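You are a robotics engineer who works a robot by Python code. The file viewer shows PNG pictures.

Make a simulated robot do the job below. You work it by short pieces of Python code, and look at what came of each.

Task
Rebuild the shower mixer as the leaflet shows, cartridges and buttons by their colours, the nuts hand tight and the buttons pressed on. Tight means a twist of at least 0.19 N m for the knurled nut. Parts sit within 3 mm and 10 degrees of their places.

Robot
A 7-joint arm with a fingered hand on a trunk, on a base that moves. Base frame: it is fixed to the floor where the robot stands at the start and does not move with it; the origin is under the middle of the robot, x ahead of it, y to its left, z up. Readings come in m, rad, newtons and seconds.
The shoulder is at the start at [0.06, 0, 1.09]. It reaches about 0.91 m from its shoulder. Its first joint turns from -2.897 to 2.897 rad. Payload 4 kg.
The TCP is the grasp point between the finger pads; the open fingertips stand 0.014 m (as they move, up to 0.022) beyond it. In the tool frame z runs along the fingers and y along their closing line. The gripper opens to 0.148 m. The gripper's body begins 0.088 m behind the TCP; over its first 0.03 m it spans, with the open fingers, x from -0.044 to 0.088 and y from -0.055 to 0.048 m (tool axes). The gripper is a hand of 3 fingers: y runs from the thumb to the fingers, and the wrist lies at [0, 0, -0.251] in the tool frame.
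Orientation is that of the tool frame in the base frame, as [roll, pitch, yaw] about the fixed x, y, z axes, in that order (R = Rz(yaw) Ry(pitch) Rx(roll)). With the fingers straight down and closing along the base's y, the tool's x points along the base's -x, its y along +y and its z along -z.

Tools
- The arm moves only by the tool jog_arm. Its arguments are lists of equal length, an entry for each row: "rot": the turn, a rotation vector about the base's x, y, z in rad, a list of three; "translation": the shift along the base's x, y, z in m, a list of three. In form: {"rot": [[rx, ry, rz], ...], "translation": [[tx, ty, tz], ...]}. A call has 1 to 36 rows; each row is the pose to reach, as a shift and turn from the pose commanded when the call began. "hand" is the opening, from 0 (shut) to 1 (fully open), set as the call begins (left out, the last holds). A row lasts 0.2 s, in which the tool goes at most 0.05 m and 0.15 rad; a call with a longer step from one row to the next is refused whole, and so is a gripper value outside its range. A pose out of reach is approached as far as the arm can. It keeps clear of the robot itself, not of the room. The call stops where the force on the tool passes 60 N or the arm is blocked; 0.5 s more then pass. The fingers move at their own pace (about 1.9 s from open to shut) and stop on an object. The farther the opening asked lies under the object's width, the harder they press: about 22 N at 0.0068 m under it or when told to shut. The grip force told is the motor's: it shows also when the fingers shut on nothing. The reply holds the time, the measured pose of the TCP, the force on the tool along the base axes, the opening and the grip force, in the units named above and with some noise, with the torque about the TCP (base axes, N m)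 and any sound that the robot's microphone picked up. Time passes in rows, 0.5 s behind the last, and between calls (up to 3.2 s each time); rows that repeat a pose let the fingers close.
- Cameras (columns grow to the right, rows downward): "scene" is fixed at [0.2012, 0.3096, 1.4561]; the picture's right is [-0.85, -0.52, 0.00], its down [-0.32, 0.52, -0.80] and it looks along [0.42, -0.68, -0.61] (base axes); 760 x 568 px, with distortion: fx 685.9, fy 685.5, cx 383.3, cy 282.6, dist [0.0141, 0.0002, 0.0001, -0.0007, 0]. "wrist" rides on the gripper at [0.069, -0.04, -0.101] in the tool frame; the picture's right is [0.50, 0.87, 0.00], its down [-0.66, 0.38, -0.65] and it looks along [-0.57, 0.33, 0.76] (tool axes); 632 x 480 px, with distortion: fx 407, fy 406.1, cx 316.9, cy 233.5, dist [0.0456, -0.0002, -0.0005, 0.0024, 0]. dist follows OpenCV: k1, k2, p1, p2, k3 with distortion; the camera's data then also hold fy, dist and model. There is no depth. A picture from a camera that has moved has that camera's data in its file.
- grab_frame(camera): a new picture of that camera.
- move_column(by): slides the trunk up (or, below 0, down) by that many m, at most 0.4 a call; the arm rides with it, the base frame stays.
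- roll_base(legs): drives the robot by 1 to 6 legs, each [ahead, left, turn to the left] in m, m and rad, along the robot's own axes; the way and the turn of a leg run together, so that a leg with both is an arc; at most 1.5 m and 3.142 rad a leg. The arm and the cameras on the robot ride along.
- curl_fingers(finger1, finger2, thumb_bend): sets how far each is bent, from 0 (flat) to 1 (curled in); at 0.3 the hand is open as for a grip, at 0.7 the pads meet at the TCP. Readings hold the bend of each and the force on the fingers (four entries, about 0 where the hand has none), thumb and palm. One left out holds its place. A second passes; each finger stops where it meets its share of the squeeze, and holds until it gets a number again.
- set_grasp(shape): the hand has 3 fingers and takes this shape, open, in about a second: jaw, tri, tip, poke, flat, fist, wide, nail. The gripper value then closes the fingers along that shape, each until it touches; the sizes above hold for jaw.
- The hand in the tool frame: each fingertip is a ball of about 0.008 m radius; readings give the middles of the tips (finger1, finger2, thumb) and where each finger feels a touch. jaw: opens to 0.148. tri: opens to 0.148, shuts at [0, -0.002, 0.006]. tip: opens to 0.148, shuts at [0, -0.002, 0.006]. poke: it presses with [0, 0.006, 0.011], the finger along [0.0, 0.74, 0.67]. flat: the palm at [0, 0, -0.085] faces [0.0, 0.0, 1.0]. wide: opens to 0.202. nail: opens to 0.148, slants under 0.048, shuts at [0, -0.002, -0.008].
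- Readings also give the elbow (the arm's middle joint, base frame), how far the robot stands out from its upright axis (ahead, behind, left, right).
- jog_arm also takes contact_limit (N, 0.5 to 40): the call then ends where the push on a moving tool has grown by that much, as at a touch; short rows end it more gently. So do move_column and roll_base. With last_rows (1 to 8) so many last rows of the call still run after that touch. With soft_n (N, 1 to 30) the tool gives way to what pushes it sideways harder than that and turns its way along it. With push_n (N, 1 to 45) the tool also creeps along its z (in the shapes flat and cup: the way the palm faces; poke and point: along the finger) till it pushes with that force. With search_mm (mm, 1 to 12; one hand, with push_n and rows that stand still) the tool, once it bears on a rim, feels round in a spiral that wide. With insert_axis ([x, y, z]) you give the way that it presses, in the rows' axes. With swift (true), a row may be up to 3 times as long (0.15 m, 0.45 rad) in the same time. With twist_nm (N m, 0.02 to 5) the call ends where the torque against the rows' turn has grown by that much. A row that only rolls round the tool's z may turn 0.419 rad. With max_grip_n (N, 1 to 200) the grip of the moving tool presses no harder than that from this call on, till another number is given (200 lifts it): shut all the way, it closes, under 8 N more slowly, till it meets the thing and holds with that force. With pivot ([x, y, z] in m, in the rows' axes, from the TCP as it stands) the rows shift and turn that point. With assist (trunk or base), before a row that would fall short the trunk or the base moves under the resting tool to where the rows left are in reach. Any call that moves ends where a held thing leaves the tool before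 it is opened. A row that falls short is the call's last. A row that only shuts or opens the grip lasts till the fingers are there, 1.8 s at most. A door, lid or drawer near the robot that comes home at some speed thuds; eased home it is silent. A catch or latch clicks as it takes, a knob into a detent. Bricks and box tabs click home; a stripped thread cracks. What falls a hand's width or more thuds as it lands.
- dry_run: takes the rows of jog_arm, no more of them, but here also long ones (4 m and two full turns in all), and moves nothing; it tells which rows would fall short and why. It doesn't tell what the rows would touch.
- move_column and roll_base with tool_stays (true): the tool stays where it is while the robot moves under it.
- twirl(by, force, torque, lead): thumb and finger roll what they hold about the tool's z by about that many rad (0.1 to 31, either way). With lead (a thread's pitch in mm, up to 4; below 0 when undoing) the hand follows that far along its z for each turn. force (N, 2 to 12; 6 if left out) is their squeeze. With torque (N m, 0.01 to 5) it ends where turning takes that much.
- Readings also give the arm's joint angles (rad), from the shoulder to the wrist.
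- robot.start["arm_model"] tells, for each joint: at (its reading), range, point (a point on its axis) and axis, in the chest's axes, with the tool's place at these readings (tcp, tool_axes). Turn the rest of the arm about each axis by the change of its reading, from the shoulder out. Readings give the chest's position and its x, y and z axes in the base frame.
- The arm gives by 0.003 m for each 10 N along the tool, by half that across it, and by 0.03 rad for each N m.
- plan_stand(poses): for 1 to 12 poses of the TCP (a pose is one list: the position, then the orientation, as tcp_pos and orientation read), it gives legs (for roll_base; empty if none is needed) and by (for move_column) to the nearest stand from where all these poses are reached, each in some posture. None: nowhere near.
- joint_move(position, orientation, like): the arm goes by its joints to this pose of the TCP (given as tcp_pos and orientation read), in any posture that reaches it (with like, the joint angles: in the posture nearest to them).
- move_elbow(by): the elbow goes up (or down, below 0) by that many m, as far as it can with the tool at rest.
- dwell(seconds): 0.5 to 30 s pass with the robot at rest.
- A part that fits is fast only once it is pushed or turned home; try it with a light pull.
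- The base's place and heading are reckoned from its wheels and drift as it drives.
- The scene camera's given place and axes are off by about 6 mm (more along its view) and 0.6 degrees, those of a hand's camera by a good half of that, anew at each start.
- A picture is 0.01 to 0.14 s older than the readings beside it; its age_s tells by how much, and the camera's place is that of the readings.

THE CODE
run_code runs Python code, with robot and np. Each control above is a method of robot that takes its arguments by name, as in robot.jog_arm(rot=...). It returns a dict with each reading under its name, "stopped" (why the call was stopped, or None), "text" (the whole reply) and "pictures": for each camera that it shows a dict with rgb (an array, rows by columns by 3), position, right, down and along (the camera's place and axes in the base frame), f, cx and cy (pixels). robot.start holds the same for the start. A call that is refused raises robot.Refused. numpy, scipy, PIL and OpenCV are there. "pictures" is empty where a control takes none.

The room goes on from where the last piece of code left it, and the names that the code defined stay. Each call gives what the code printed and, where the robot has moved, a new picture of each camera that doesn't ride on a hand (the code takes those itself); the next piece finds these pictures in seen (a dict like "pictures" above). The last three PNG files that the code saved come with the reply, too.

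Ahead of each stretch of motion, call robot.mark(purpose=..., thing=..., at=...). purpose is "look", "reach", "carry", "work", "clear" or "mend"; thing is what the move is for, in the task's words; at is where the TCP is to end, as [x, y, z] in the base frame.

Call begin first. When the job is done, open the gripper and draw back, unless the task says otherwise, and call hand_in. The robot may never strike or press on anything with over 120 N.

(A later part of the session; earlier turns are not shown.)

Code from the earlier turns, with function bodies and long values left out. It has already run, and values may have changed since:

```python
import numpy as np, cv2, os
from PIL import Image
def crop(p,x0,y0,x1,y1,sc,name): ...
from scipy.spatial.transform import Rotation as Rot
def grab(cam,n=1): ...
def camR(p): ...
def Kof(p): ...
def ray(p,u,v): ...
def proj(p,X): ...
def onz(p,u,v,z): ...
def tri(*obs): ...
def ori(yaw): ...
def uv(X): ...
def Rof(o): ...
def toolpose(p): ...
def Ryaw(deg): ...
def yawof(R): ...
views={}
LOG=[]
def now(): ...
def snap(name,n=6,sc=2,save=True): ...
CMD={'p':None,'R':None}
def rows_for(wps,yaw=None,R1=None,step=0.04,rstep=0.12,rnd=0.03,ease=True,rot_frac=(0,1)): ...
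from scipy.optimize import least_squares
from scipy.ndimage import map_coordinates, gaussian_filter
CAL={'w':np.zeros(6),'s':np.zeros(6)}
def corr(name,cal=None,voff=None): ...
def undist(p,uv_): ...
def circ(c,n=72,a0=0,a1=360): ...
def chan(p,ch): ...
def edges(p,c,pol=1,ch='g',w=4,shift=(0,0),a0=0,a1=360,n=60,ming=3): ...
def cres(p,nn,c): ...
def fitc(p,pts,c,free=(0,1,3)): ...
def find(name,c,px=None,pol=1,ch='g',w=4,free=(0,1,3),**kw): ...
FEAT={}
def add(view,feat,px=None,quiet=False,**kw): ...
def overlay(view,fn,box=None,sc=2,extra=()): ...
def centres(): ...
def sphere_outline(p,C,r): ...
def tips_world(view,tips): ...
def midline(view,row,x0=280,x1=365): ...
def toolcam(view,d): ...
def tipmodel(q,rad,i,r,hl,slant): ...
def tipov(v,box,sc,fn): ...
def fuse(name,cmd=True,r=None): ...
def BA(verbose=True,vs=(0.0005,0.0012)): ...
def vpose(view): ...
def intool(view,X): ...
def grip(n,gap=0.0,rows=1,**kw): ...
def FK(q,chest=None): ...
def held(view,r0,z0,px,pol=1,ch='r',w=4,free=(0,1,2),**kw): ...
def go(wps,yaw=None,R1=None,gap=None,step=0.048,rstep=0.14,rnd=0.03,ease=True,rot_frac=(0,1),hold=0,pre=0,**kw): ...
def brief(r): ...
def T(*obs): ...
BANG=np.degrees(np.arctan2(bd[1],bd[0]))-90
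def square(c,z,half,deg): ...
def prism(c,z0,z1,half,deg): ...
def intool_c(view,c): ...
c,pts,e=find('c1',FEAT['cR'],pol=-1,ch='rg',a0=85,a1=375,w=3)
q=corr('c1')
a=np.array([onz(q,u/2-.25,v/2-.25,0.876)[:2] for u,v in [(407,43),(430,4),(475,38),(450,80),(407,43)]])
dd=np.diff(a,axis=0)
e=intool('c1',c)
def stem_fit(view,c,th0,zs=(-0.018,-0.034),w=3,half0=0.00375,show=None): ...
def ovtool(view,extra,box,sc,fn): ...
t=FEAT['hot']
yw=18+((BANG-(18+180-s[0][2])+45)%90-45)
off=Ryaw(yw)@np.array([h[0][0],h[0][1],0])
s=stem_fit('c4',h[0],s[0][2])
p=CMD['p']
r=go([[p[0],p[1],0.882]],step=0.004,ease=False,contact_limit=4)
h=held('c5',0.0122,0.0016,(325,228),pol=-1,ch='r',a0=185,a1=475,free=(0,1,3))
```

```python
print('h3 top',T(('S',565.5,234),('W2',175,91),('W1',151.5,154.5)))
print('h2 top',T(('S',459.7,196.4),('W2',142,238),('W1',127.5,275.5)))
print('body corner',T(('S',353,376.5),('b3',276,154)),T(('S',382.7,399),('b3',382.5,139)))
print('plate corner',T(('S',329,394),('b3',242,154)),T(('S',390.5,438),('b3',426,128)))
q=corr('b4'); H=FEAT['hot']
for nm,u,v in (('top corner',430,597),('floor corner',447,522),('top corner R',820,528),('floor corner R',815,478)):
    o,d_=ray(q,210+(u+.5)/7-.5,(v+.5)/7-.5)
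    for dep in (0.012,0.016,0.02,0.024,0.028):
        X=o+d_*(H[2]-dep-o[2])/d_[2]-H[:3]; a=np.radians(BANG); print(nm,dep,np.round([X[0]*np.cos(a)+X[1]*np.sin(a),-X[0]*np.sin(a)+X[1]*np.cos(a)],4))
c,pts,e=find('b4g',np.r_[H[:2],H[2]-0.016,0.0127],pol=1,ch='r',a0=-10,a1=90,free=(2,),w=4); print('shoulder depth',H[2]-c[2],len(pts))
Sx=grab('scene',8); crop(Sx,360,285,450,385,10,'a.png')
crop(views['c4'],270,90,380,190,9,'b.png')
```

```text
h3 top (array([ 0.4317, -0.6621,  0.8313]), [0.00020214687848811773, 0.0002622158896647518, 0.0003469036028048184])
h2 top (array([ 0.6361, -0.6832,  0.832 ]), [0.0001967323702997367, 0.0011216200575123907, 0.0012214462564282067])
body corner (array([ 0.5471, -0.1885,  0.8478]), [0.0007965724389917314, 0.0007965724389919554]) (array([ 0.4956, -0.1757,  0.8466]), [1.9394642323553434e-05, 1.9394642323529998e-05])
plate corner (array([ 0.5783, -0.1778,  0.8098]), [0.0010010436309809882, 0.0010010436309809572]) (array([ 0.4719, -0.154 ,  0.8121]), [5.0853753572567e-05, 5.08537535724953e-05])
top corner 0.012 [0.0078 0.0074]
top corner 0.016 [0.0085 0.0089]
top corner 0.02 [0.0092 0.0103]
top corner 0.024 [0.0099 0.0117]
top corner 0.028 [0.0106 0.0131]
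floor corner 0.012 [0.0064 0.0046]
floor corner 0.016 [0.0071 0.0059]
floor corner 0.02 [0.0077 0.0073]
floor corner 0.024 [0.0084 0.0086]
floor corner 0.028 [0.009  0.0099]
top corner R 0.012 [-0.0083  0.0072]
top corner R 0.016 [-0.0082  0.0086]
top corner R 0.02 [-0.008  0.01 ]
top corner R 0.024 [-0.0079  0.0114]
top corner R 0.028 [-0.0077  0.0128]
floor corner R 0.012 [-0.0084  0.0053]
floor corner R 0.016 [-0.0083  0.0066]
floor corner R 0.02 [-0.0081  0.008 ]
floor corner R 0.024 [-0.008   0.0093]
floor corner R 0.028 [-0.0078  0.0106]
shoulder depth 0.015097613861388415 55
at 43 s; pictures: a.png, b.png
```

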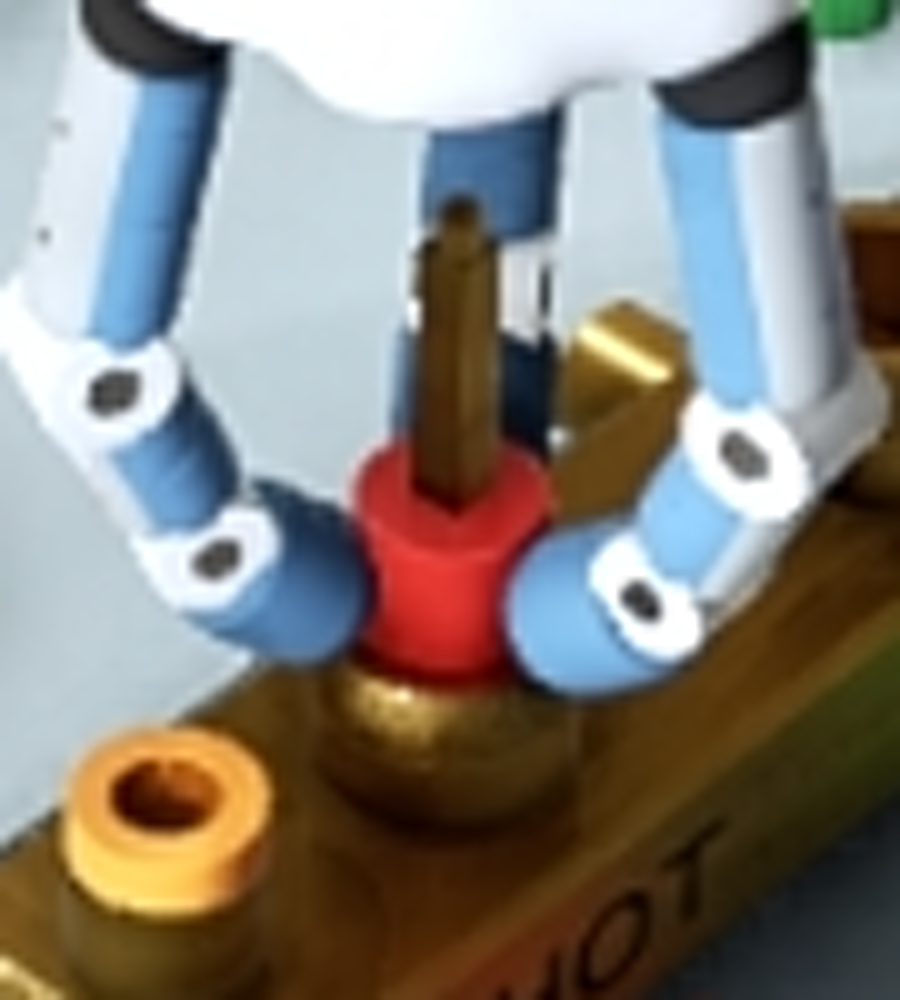

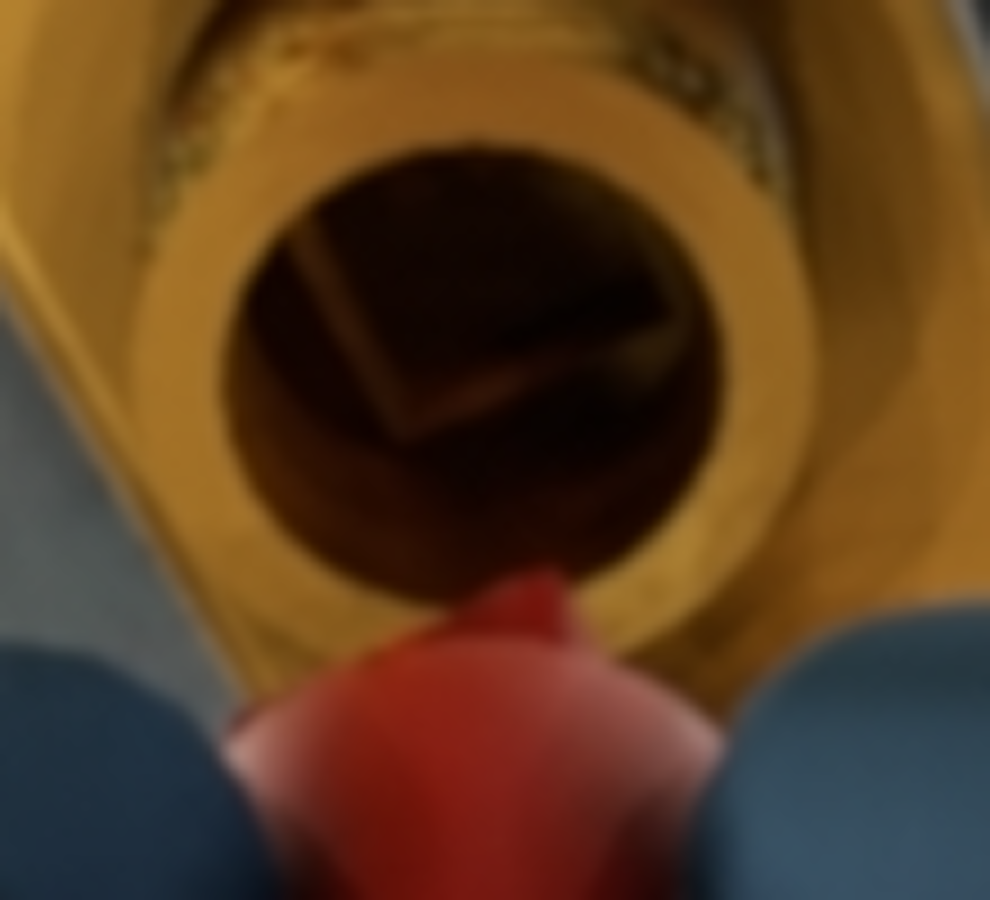

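```python
robot.mark(purpose='work',thing='red cartridge',at=[float(CMD['p'][0]),float(CMD['p'][1]),0.886])
sh=CMD['R']@np.array([0,0.001,0])
def pushrows(T,Rv,**kw):
    p0,R0=CMD['p'].copy(),CMD['R'].copy()
    r=robot.jog_arm(rot=np.array(Rv,float).tolist(),translation=np.array(T,float).tolist(),**kw)
    pm,Rm=now(); pm=(pm+np.array(r['tcp_pos']))/2
    CMD['p']=p0+np.array(T[-1]); CMD['p'][2]=pm[2]-0.0003*max(r['force'][2],0); CMD['R']=Rot.from_rotvec(Rv[-1]).as_matrix()@R0
    if 'soft_n' in kw or 'search_mm' in kw: CMD['p'][:2]=pm[:2]
    brief(r); return r
r=pushrows([sh*.5]+[sh]*6,[[0,0,0]]*7,push_n=4)
snap('c6'); fuse('c6',False)
```

```text
t 44.4 tcp [ 0.5065 -0.2498  0.8911] cmd [ 0.5062 -0.25    0.8899] yaw 22.0 tilt [0.0037 0.0005] F [0.2, 0.3, 3.9] T [0.04, 0.01, 0.02] gap 0.0193 grip 11.5 [14.4, 14.2, 0.0, 0.0, 10.3, 0.0]
   | mean force: [1.58, -0.39, 3.24]
   | touch: [[0.0104, 0.0061, 0.0073], [-0.011, 0.0067, 0.007], [-0.0003, -0.0106, 0.0058]]
   | joints allow a turn about the tool's z of: [6.109, -2.094]
at 44 s; pictures: scene, w_c6.png
```

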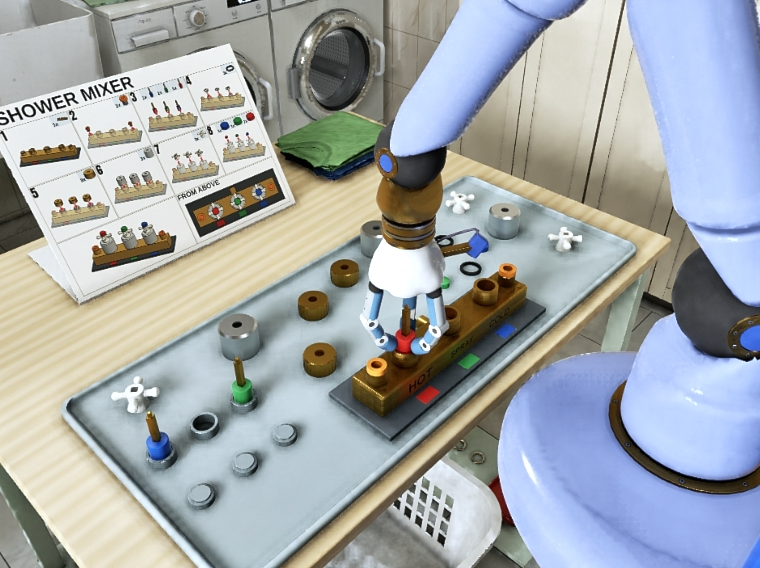

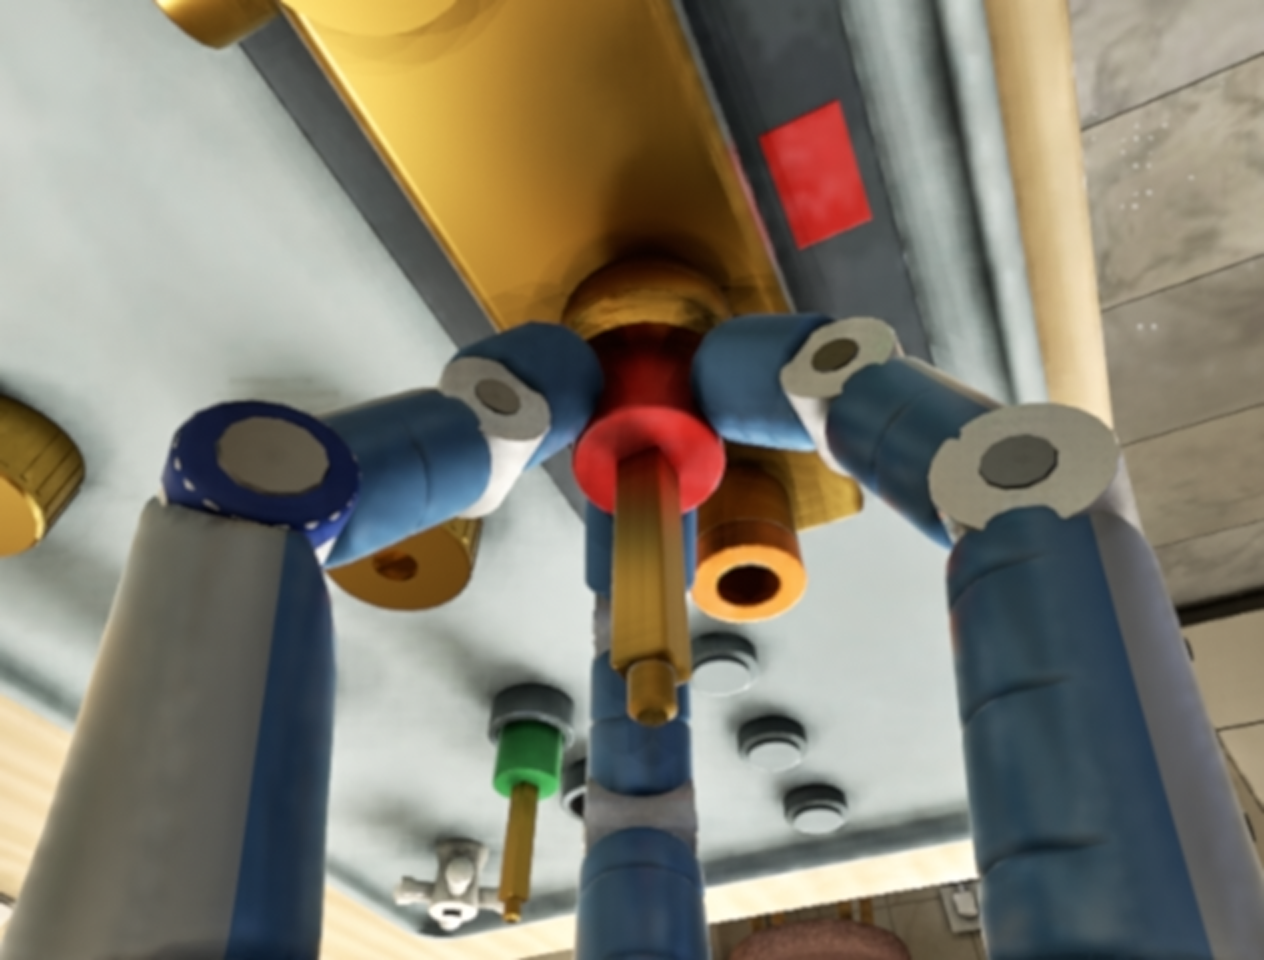

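```python
piv=CMD['R']@np.array([-0.0014,0.002,0])
def wiggle(angs,shifts,piv,**kw):
    T=[np.array(s)+piv-Rot.from_euler('z',a,degrees=True).apply(piv) for a,s in zip(angs,shifts)]
    return pushrows(T,[[0,0,np.radians(a)] for a in angs],**kw)
angs=[1.5,3,4,2,0,-2,-4,-2,0,0]
sh=[[0.0003,0,0],[0.0006,0,0]]+[[0.0006,0,0]]*8
r=wiggle(angs,sh,piv,push_n=4)
snap('c7'); fuse('c7',False)
h=held('c7',0.0122,0.0016,(325,228),pol=-1,ch='r',a0=185,a1=475,free=(0,1,3)); s=stem_fit('c7',h[0],34); print(h,s,(yawof(CMD['R'])+180-s[0][2])%90)
```

```text
t 46.7 tcp [ 0.5064 -0.2497  0.8896] cmd [ 0.5068 -0.25    0.8887] yaw 22.0 tilt [0.0035 0.0016] F [-0.9, 1.0, 3.0] T [0.0, 0.06, -0.04] gap 0.0194 grip 12.3 [15.2, 14.4, 0.0, 0.1, 9.7, 0.1]
   | touch: [[0.012, 0.0074, 0.007], [-0.0106, 0.0068, 0.006], [0.0007, -0.0109, 0.0058]]
   | joints allow a turn about the tool's z of: [6.109, -2.094]
(array([-0.0021,  0.0024,  0.0016,  0.0125]), 60, 0.49) (array([-0.0001,  0.004 , 36.0218]), 41, 0.27670743356800526) 75.97820682285521
at 47 s; pictures: scene, w_c7.png
```

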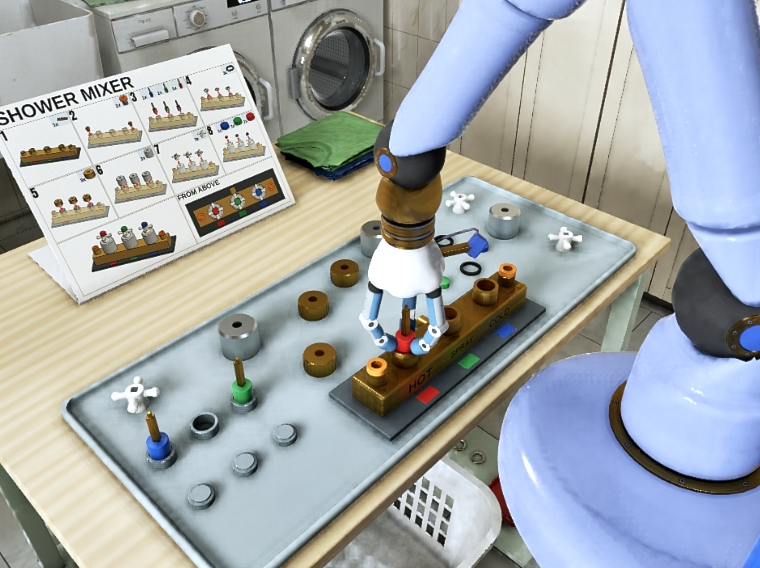

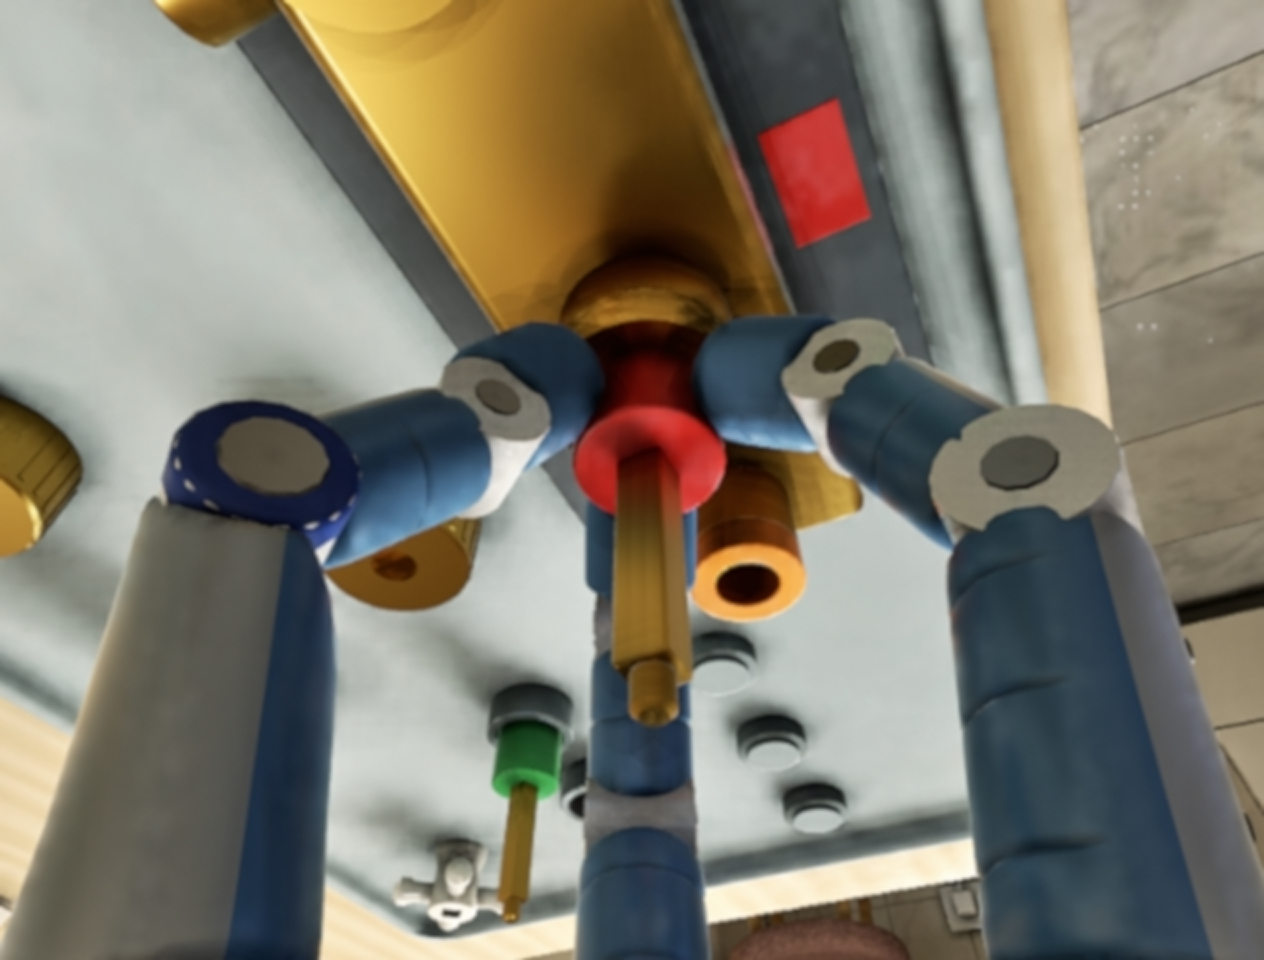

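```python
r=pushrows([[0,0,0]]*3,[[0,0,0]]*3,push_n=7,search_mm=2)
snap('c8'); fuse('c8',False)
h=held('c8',0.0122,0.0016,(325,228),pol=-1,ch='r',a0=185,a1=475,free=(0,1,3)); s=stem_fit('c8',h[0],34); print(h,s,(yawof(CMD['R'])+180-s[0][2])%90)
```

```text
t 63.2 tcp [ 0.5065 -0.2495  0.8899] cmd [ 0.5065 -0.2495  0.8895] yaw 22.0 tilt [0.0041 0.0044] F [0.4, -1.7, 1.3] T [0.02, 0.03, 0.04] gap 0.0198 grip 12.2 [13.5, 11.4, 0.0, 0.0, 10.2, 0.0]
   | mean force: [0.04, -0.09, 3.78]
   | touch: [[0.0124, 0.0083, 0.0064], [-0.0114, 0.0067, 0.0058], [0.0, -0.0114, 0.0047]]
   | joints allow a turn about the tool's z of: [6.109, -2.094]
   | the tool went since the first touch: [0.0, 0.0007, -0.0001]
(array([-0.0019,  0.0028,  0.0016,  0.0125]), 60, 0.46) (array([ 0.0001,  0.004 , 35.4648]), 41, 0.42807195663011344) 76.53516187701601
at 63 s; pictures: scene, w_c8.png
```

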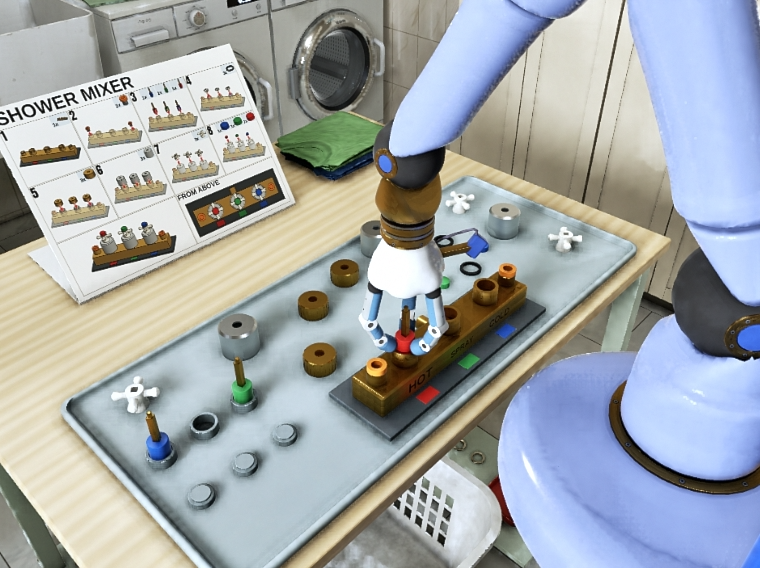

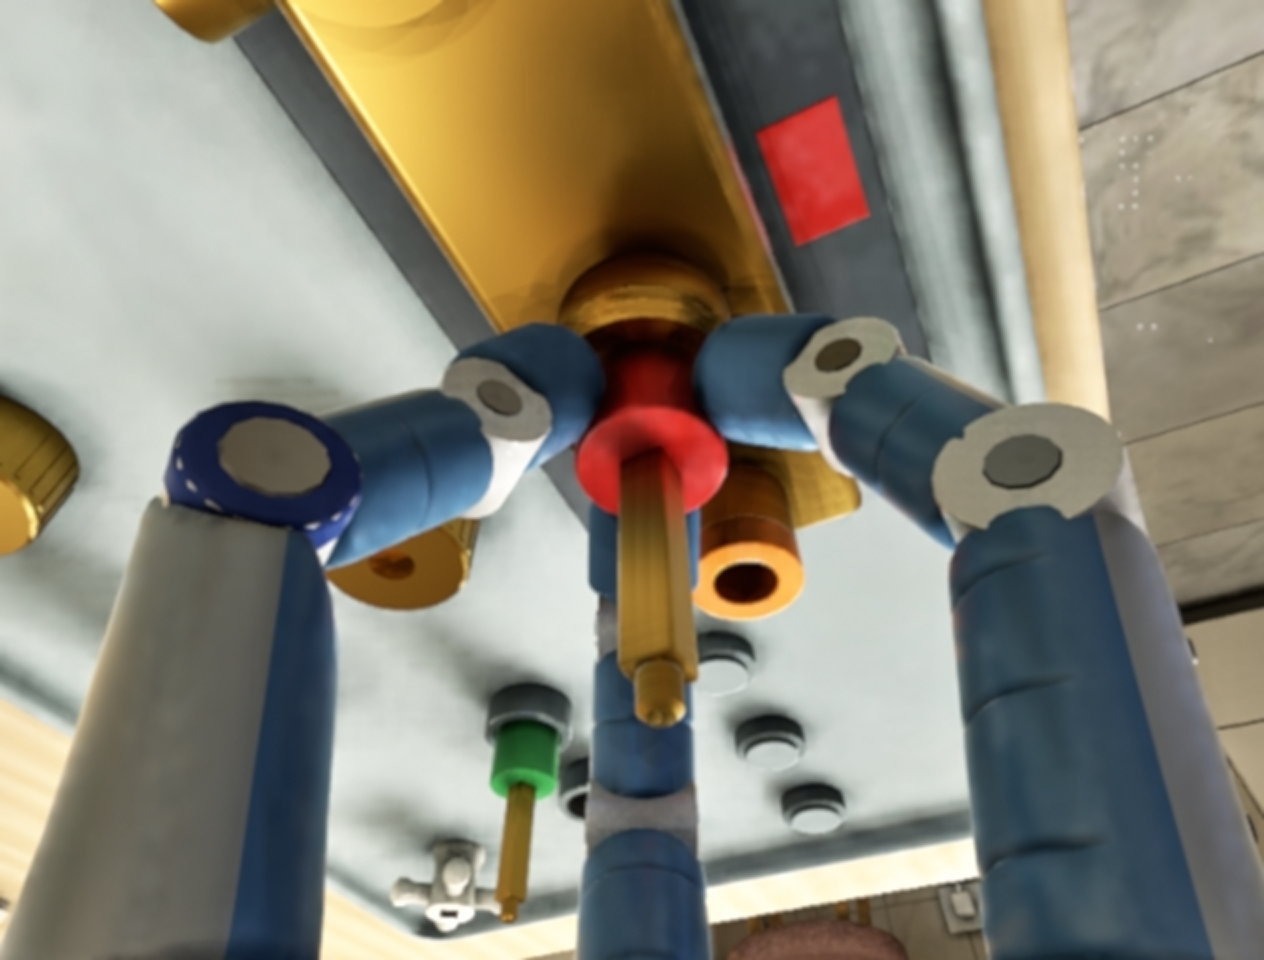

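```python
def rectify(q,cx,cy,z,half,deg,n=600,gain=1,gam=1):
    a=np.radians(deg); s=np.linspace(-half,half,n); A,B=np.meshgrid(s,s[::-1])
    X=np.c_[cx+(A*np.cos(a)-B*np.sin(a)).ravel(),cy+(A*np.sin(a)+B*np.cos(a)).ravel(),np.full(n*n,z)]
    u=proj(q,X).reshape(n,n,2).astype(np.float32)
    im=cv2.remap(q['rgb'].astype(np.float32),u[...,0],u[...,1],cv2.INTER_CUBIC)
    return (np.clip(im/255*gain,0,1)**gam*255).astype(np.uint8)
def grid(im,half,lines=(-.008,0,.008)):
    im=im.copy(); n=im.shape[0]
    for l in lines:
        k=int(round((l/half+1)/2*(n-1))); im[k,::6]=(0,255,255); im[::6,k]=(0,255,255)
    return im
H=FEAT['hot']; Cc=FEAT['cold']
A=[grid(rectify(corr(v),X[0],X[1],X[2]-0.015,0.015,BANG,gain=g,gam=.7),.015) for v,X,g in (('b4',H,2.5),('c4',H,4),('b3',H,2.5),('a1',Cc,3))]
Image.fromarray(np.vstack([np.hstack(A[:2]),np.hstack(A[2:])])).save('a.png')
q=corr('c4'); pt,Rt=vpose('c4'); Xc=pt+Rt@np.array([-0.00135,0.0019,0.0016])
A=[grid(rectify(q,Xc[0],Xc[1],Xc[2]-dz,0.015,BANG,gain=1.8,gam=.8),.015) for dz in (0.0325,0.029)]
Image.fromarray(np.hstack(A)).save('b.png')
```

```text
at 63 s; pictures: a.png, b.png
```

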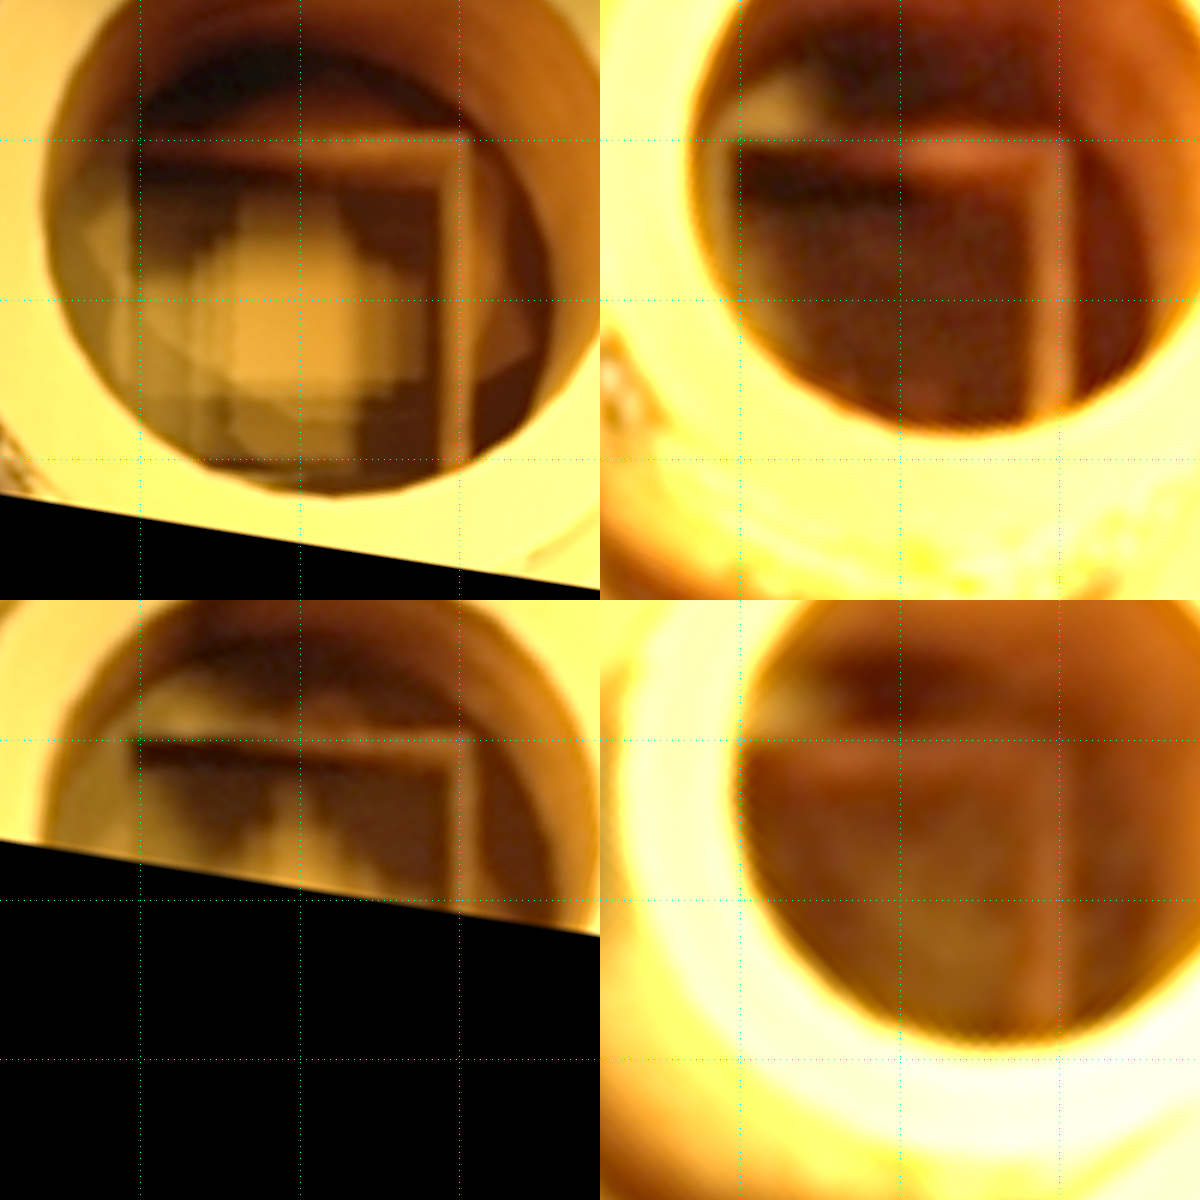

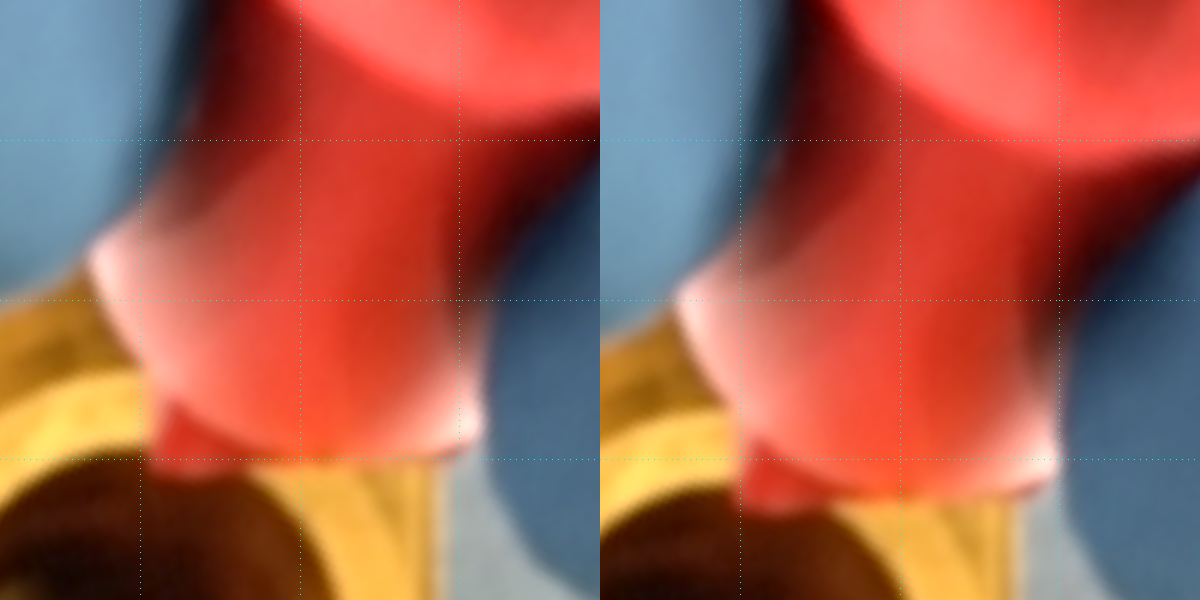

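```python
Sx=grab('scene',8); views['Sx']=Sx
pt,Rt=vpose('c8'); tw=[pt+Rt@np.array(t) for t in LOG[-1][0]['fingertips']]
overlay('Sx','a.png',(370,300,440,380),12,extra=[sphere_outline(corr('Sx'),t,.008) for t in tw]+[np.r_[H[:3],.0175]])
r=grip(12,gap=0.036)
snap('c9'); fuse('c9',False)
```

```text
t 64.3 tcp [ 0.5053 -0.248   0.8885] cmd [ 0.5065 -0.2495  0.8895] yaw 22.1 tilt [0.0029 0.0009] F [-0.1, 0.0, -0.3] T [0.0, -0.02, -0.01] gap 0.0364 grip 0.1 [0.1, 0.1, 0.0, 0.1, 0.0, 0.0]
   | mean force: [0.17, -1.14, 1.57]
   | joints allow a turn about the tool's z of: [6.109, -2.094]
[[0.0221, 0.0129, 0.0057], [-0.022, 0.0129, 0.0048], [0.0004, -0.0267, 0.0054]]
at 64 s; pictures: scene, a.png, w_c9.png
```

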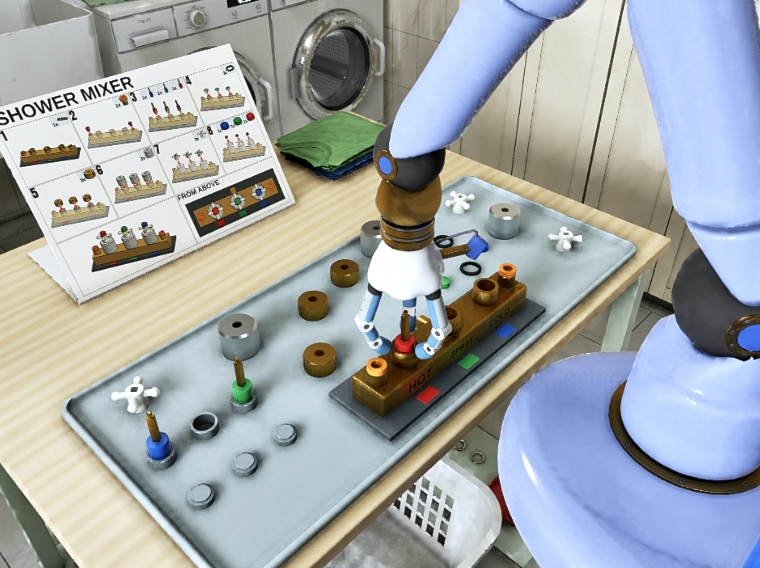

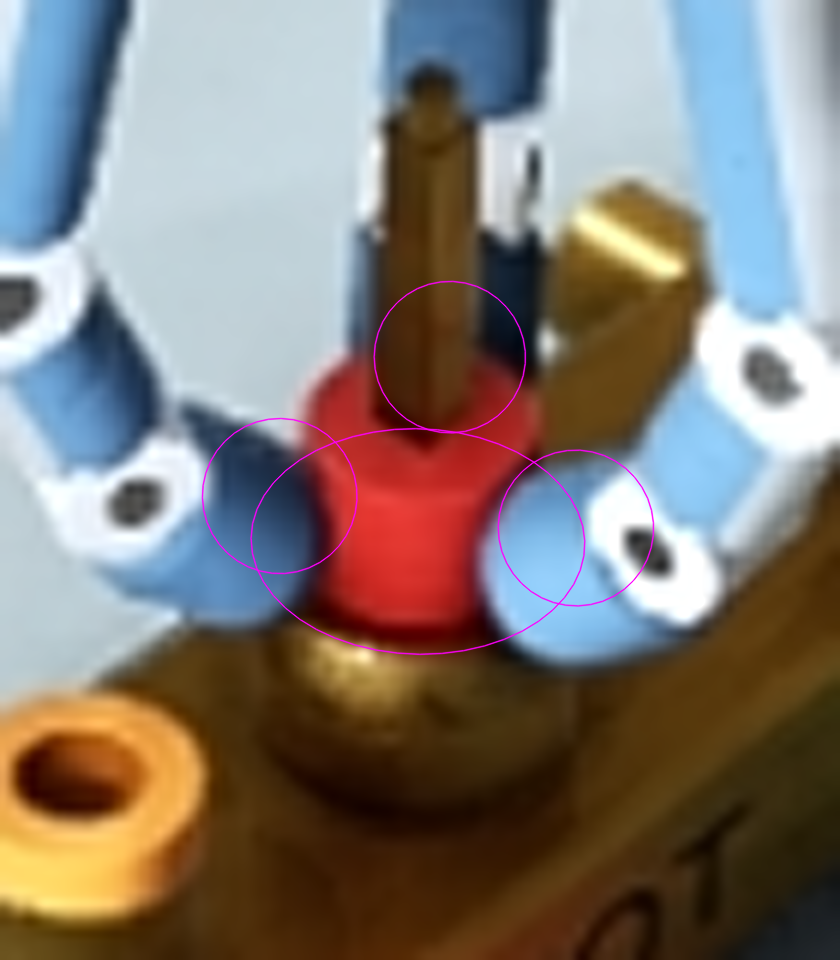

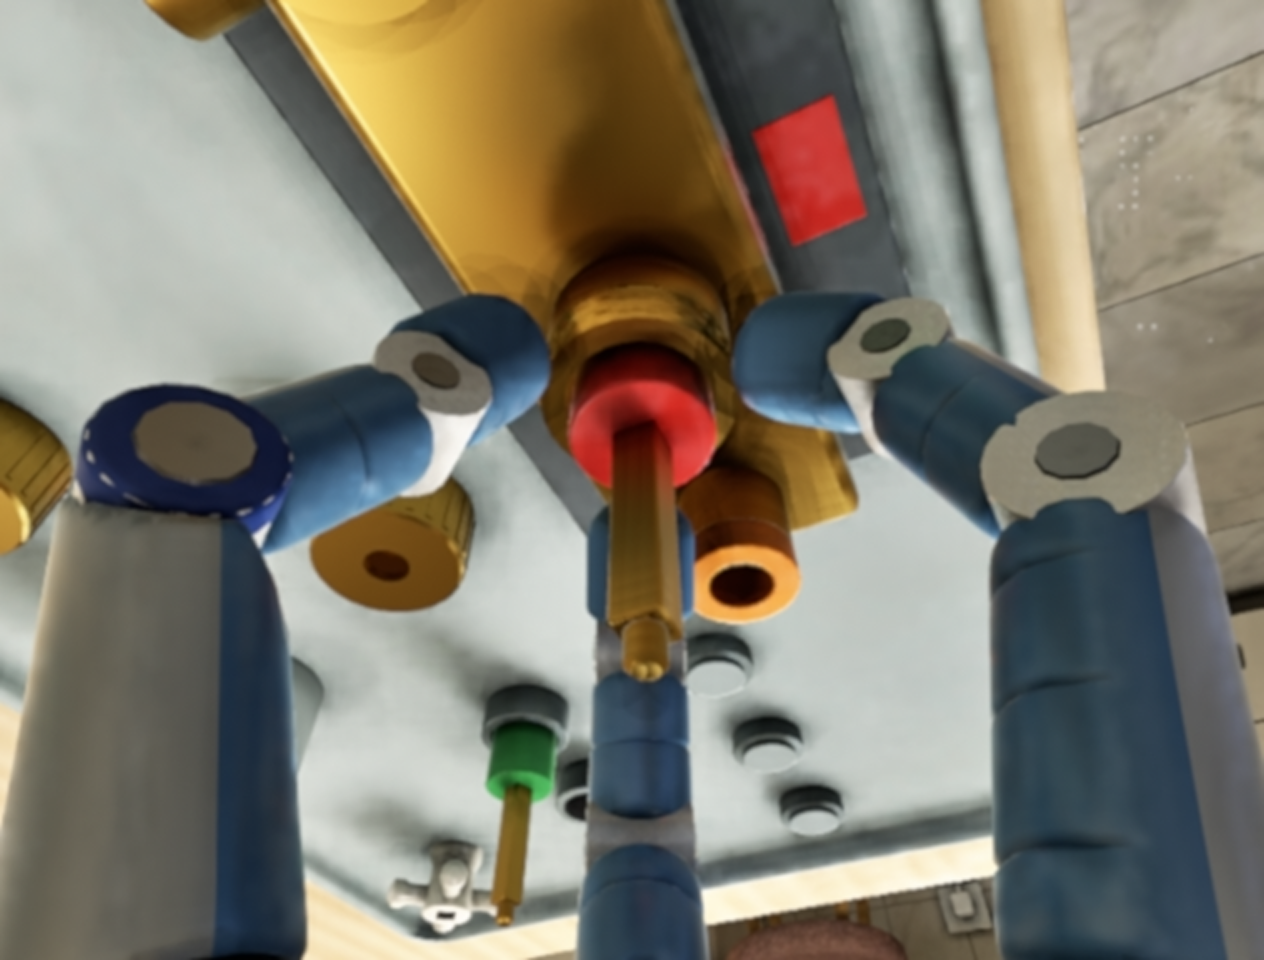

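```python
CMD['p']=vpose('c9')[0].copy(); CMD['R']=Ryaw(22)
c,pts,e=find('c9',np.r_[H[:2],0.881,0.0123],pol=-1,ch='rg',a0=85,a1=375,w=4,free=(0,1,3)); print(c,len(pts),H)
Sx=grab('scene',8); views['Sx']=Sx
print('tip',T(('Sx',405.3,311.5),('c9',323,334)))
overlay('c9','a.png',(260,120,390,360),5,extra=[np.r_[H[:2],0.881,0.0123],np.r_[H[:3],0.0175]]+prism(H,0.881,0.921,0.004,BANG))
overlay('Sx','b.png',(370,300,440,380),12,extra=[np.r_[H[:2],0.881,0.0123],np.r_[H[:3],.0175],square(H,0.921,0.004,BANG)])
p=CMD['p']
robot.mark(purpose='clear',thing='red cartridge',at=[float(p[0]),float(p[1]),0.955])
c=FEAT['cG']; c[:2]=[0.6656,-0.115]
r=go([[p[0],p[1],0.955]],step=0.04)
robot.mark(purpose='reach',thing='green cartridge',at=[float(c[0]),float(c[1]),0.838])
r=go([[0.62,-0.15,0.945],[c[0],c[1],0.91]],yaw=18,rnd=0.05)
snap('d1'); fuse('d1')
```

```text
[ 0.5064 -0.2466  0.881   0.0124] 58 [ 0.5071 -0.2481  0.8729  0.0125]
tip (array([ 0.5061, -0.247 ,  0.9279]), [9.293947667347837e-05, 9.293947667339802e-05])
t 65.8 tcp [ 0.5056 -0.2478  0.9543] cmd [ 0.5053 -0.248   0.955 ] yaw 22.0 tilt [0.0044 0.0022] F [0.5, 1.0, 0.2] T [0.0, 0.02, 0.0] gap 0.0363 grip 0.0 [0.1, 0.0, 0.1, 0.0, 0.1, 0.0]
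   | joints allow a turn about the tool's z of: [6.109, -1.047]
t 67.5 tcp [ 0.6684 -0.1137  0.9103] cmd [ 0.6656 -0.115   0.91  ] yaw 18.0 tilt [-0.0024  0.0079] F [1.2, -0.2, -1.3] T [-0.01, 0.0, 0.0] gap 0.0363 grip 0.1 [0.0, 0.0, 0.0, 0.0, 0.1, 0.1]
   | joints allow a turn about the tool's z of: [5.411, -2.094]
at 67 s; pictures: scene, a.png, b.png, w_d1.png
```

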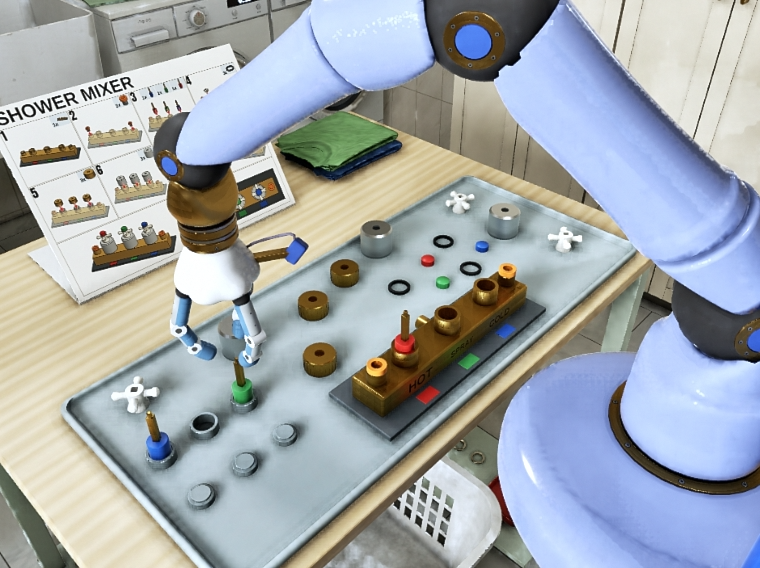

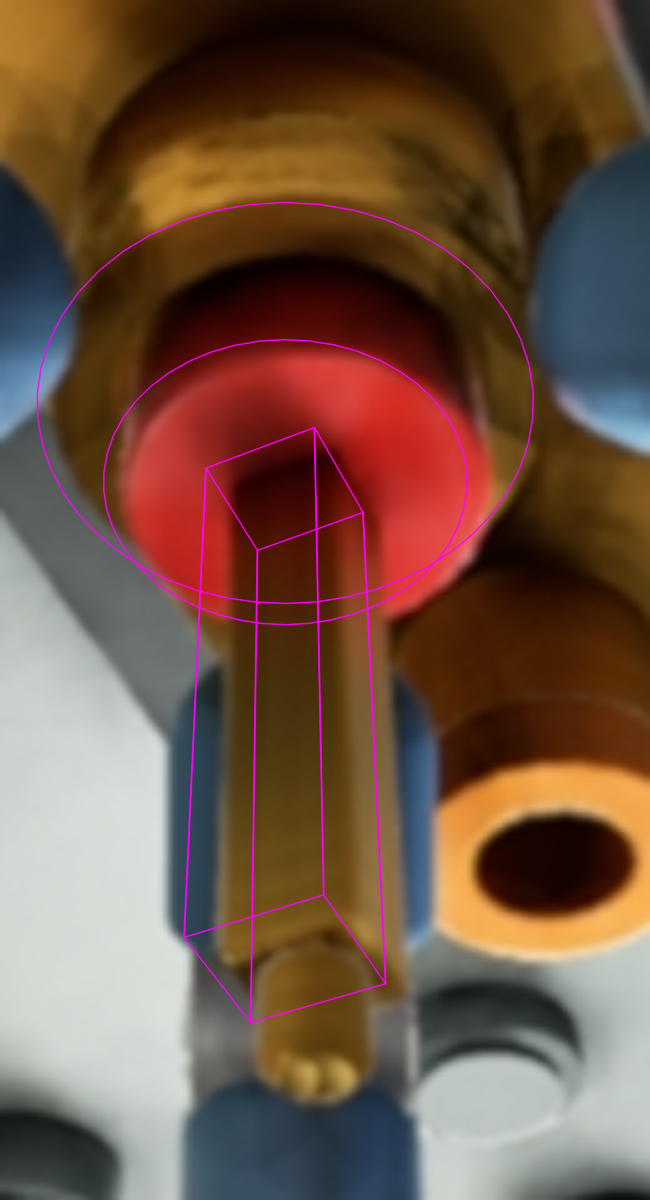

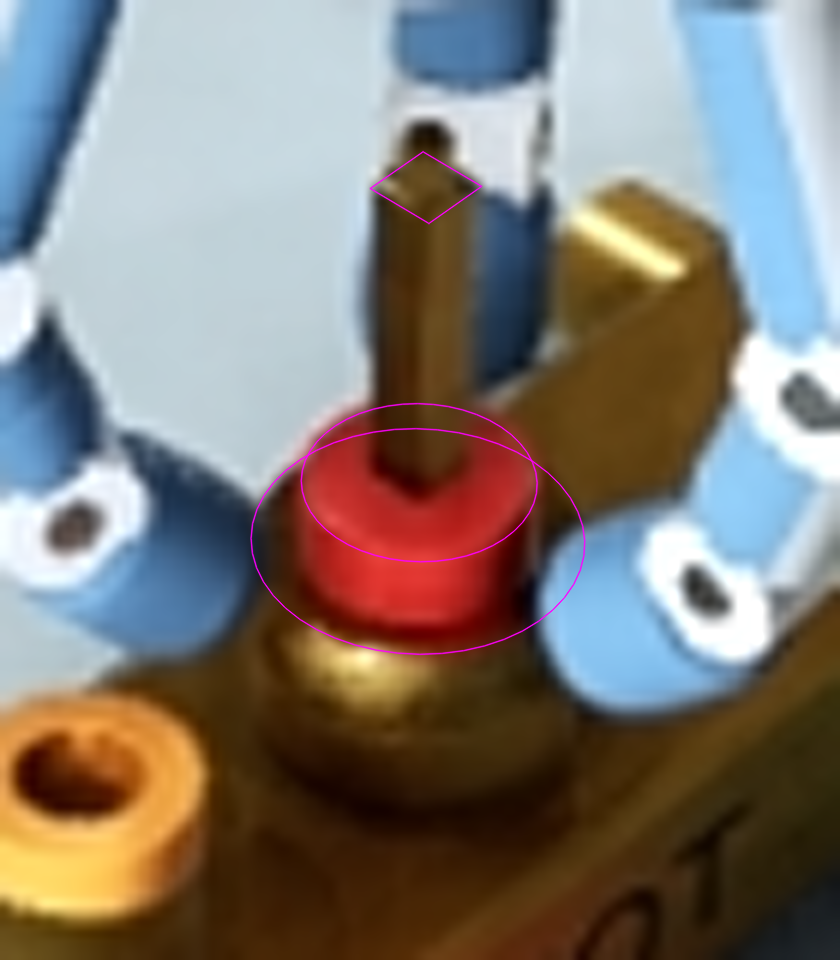

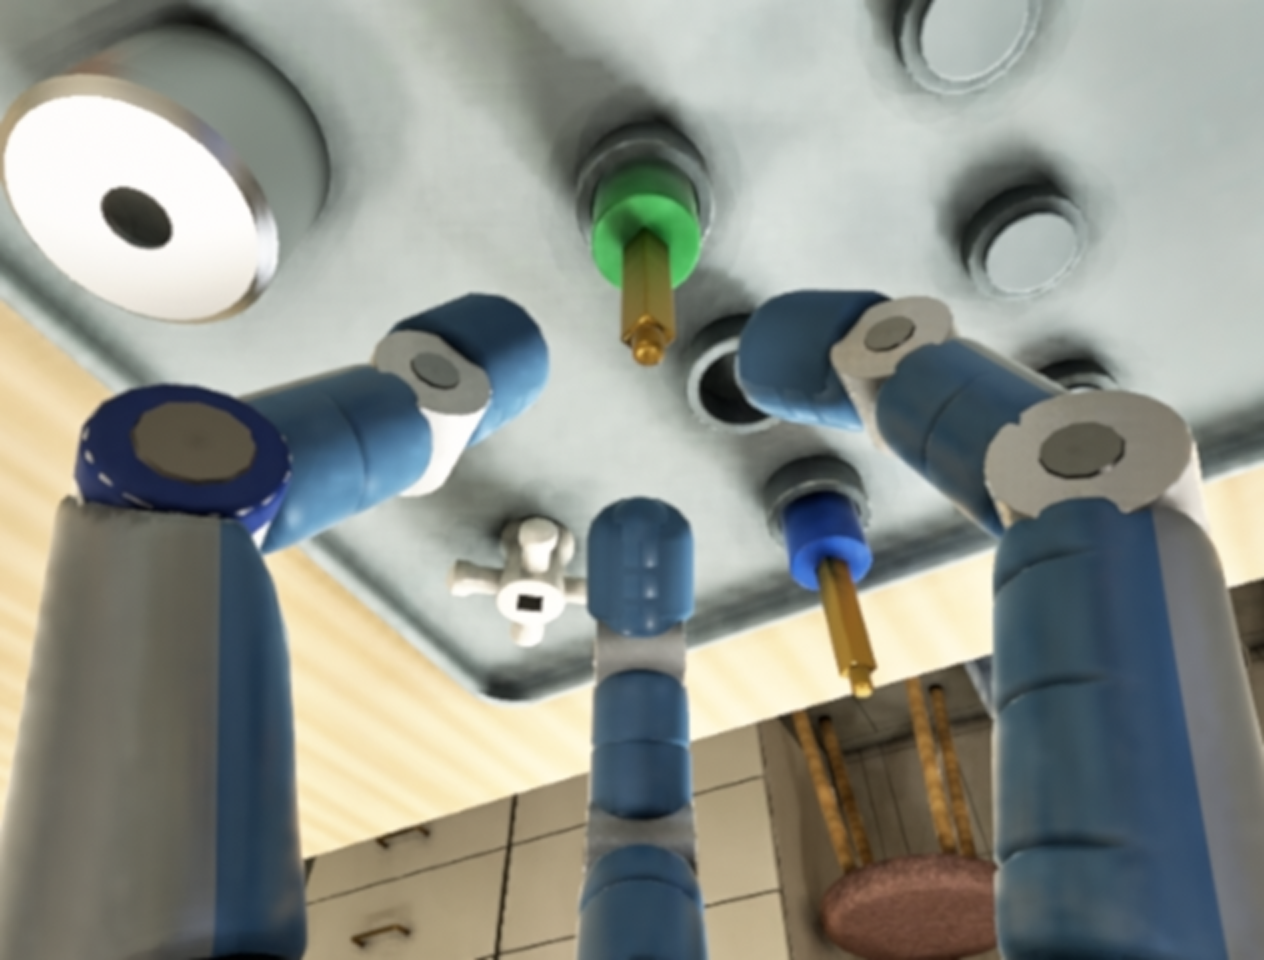

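```python
print(now()[0],views['d1']['raw'][0][0],views['d1']['raw'][1][0])
snap('d1b',save=False); print(np.abs(views['d1b']['rgb'].astype(int)-views['d1']['rgb']).mean())
add('d1','sl1',ch='r',w=8); add('d1','cG',pol=-1,ch='gr',a0=85,a1=375,w=6); 
add('c1','cR',pol=-1,ch='rg',a0=85,a1=375,w=3)
BA(['cG','sl1']); print(intool('d1',FEAT['cG']),vpose('d1')[0])
overlay('d1','a.png',(260,60,390,200),7,extra=prism(FEAT['cG'],0.836,0.876,0.004,9))
```

```text
[ 0.6677 -0.113   0.909 ] [ 0.6677 -0.113   0.909 ] [ 0.6691 -0.1144  0.9116]
2.9659744198312237
d1 sl1 [ 0.7373 -0.1931  0.8468  0.0066] 60 rms 0.09
d1 cG [ 0.6653 -0.1145  0.836   0.0123] 58 rms 0.37
c1 cR [ 0.679  -0.0562  0.836   0.0124] 59 rms 0.34
cost 18.8 316 w [-0.0015 -0.0037 -0.0029  0.0032  0.0016 -0.0041] +- [0.0005 0.0007 0.0007 0.0011 0.0011 0.0012]
b4 rms 0.05 [ 0.0004 -0.0008 -0.0001 -0.0004 -0.0002 -0.0001] []
c4 rms 0.03 [ 0.0003 -0.0004 -0.0001 -0.0004 -0.0003 -0.0002] []
d1 rms 0.01 [ 0.      0.0003 -0.      0.0003 -0.      0.0002] []
c1 rms 0.00 [-0.  0. -0.  0.  0.  0.] []
cG [ 0.6652 -0.1142  0.8362] +- [0.0082 0.0098 0.0271] r 0.0123
sl1 [ 0.7371 -0.1927  0.847 ] +- [0.0007 0.0007 0.0009] r 0.0059
[0.0019 0.0003 0.0741] [ 0.6675 -0.1138  0.9102]
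at 67 s; pictures: a.png
```

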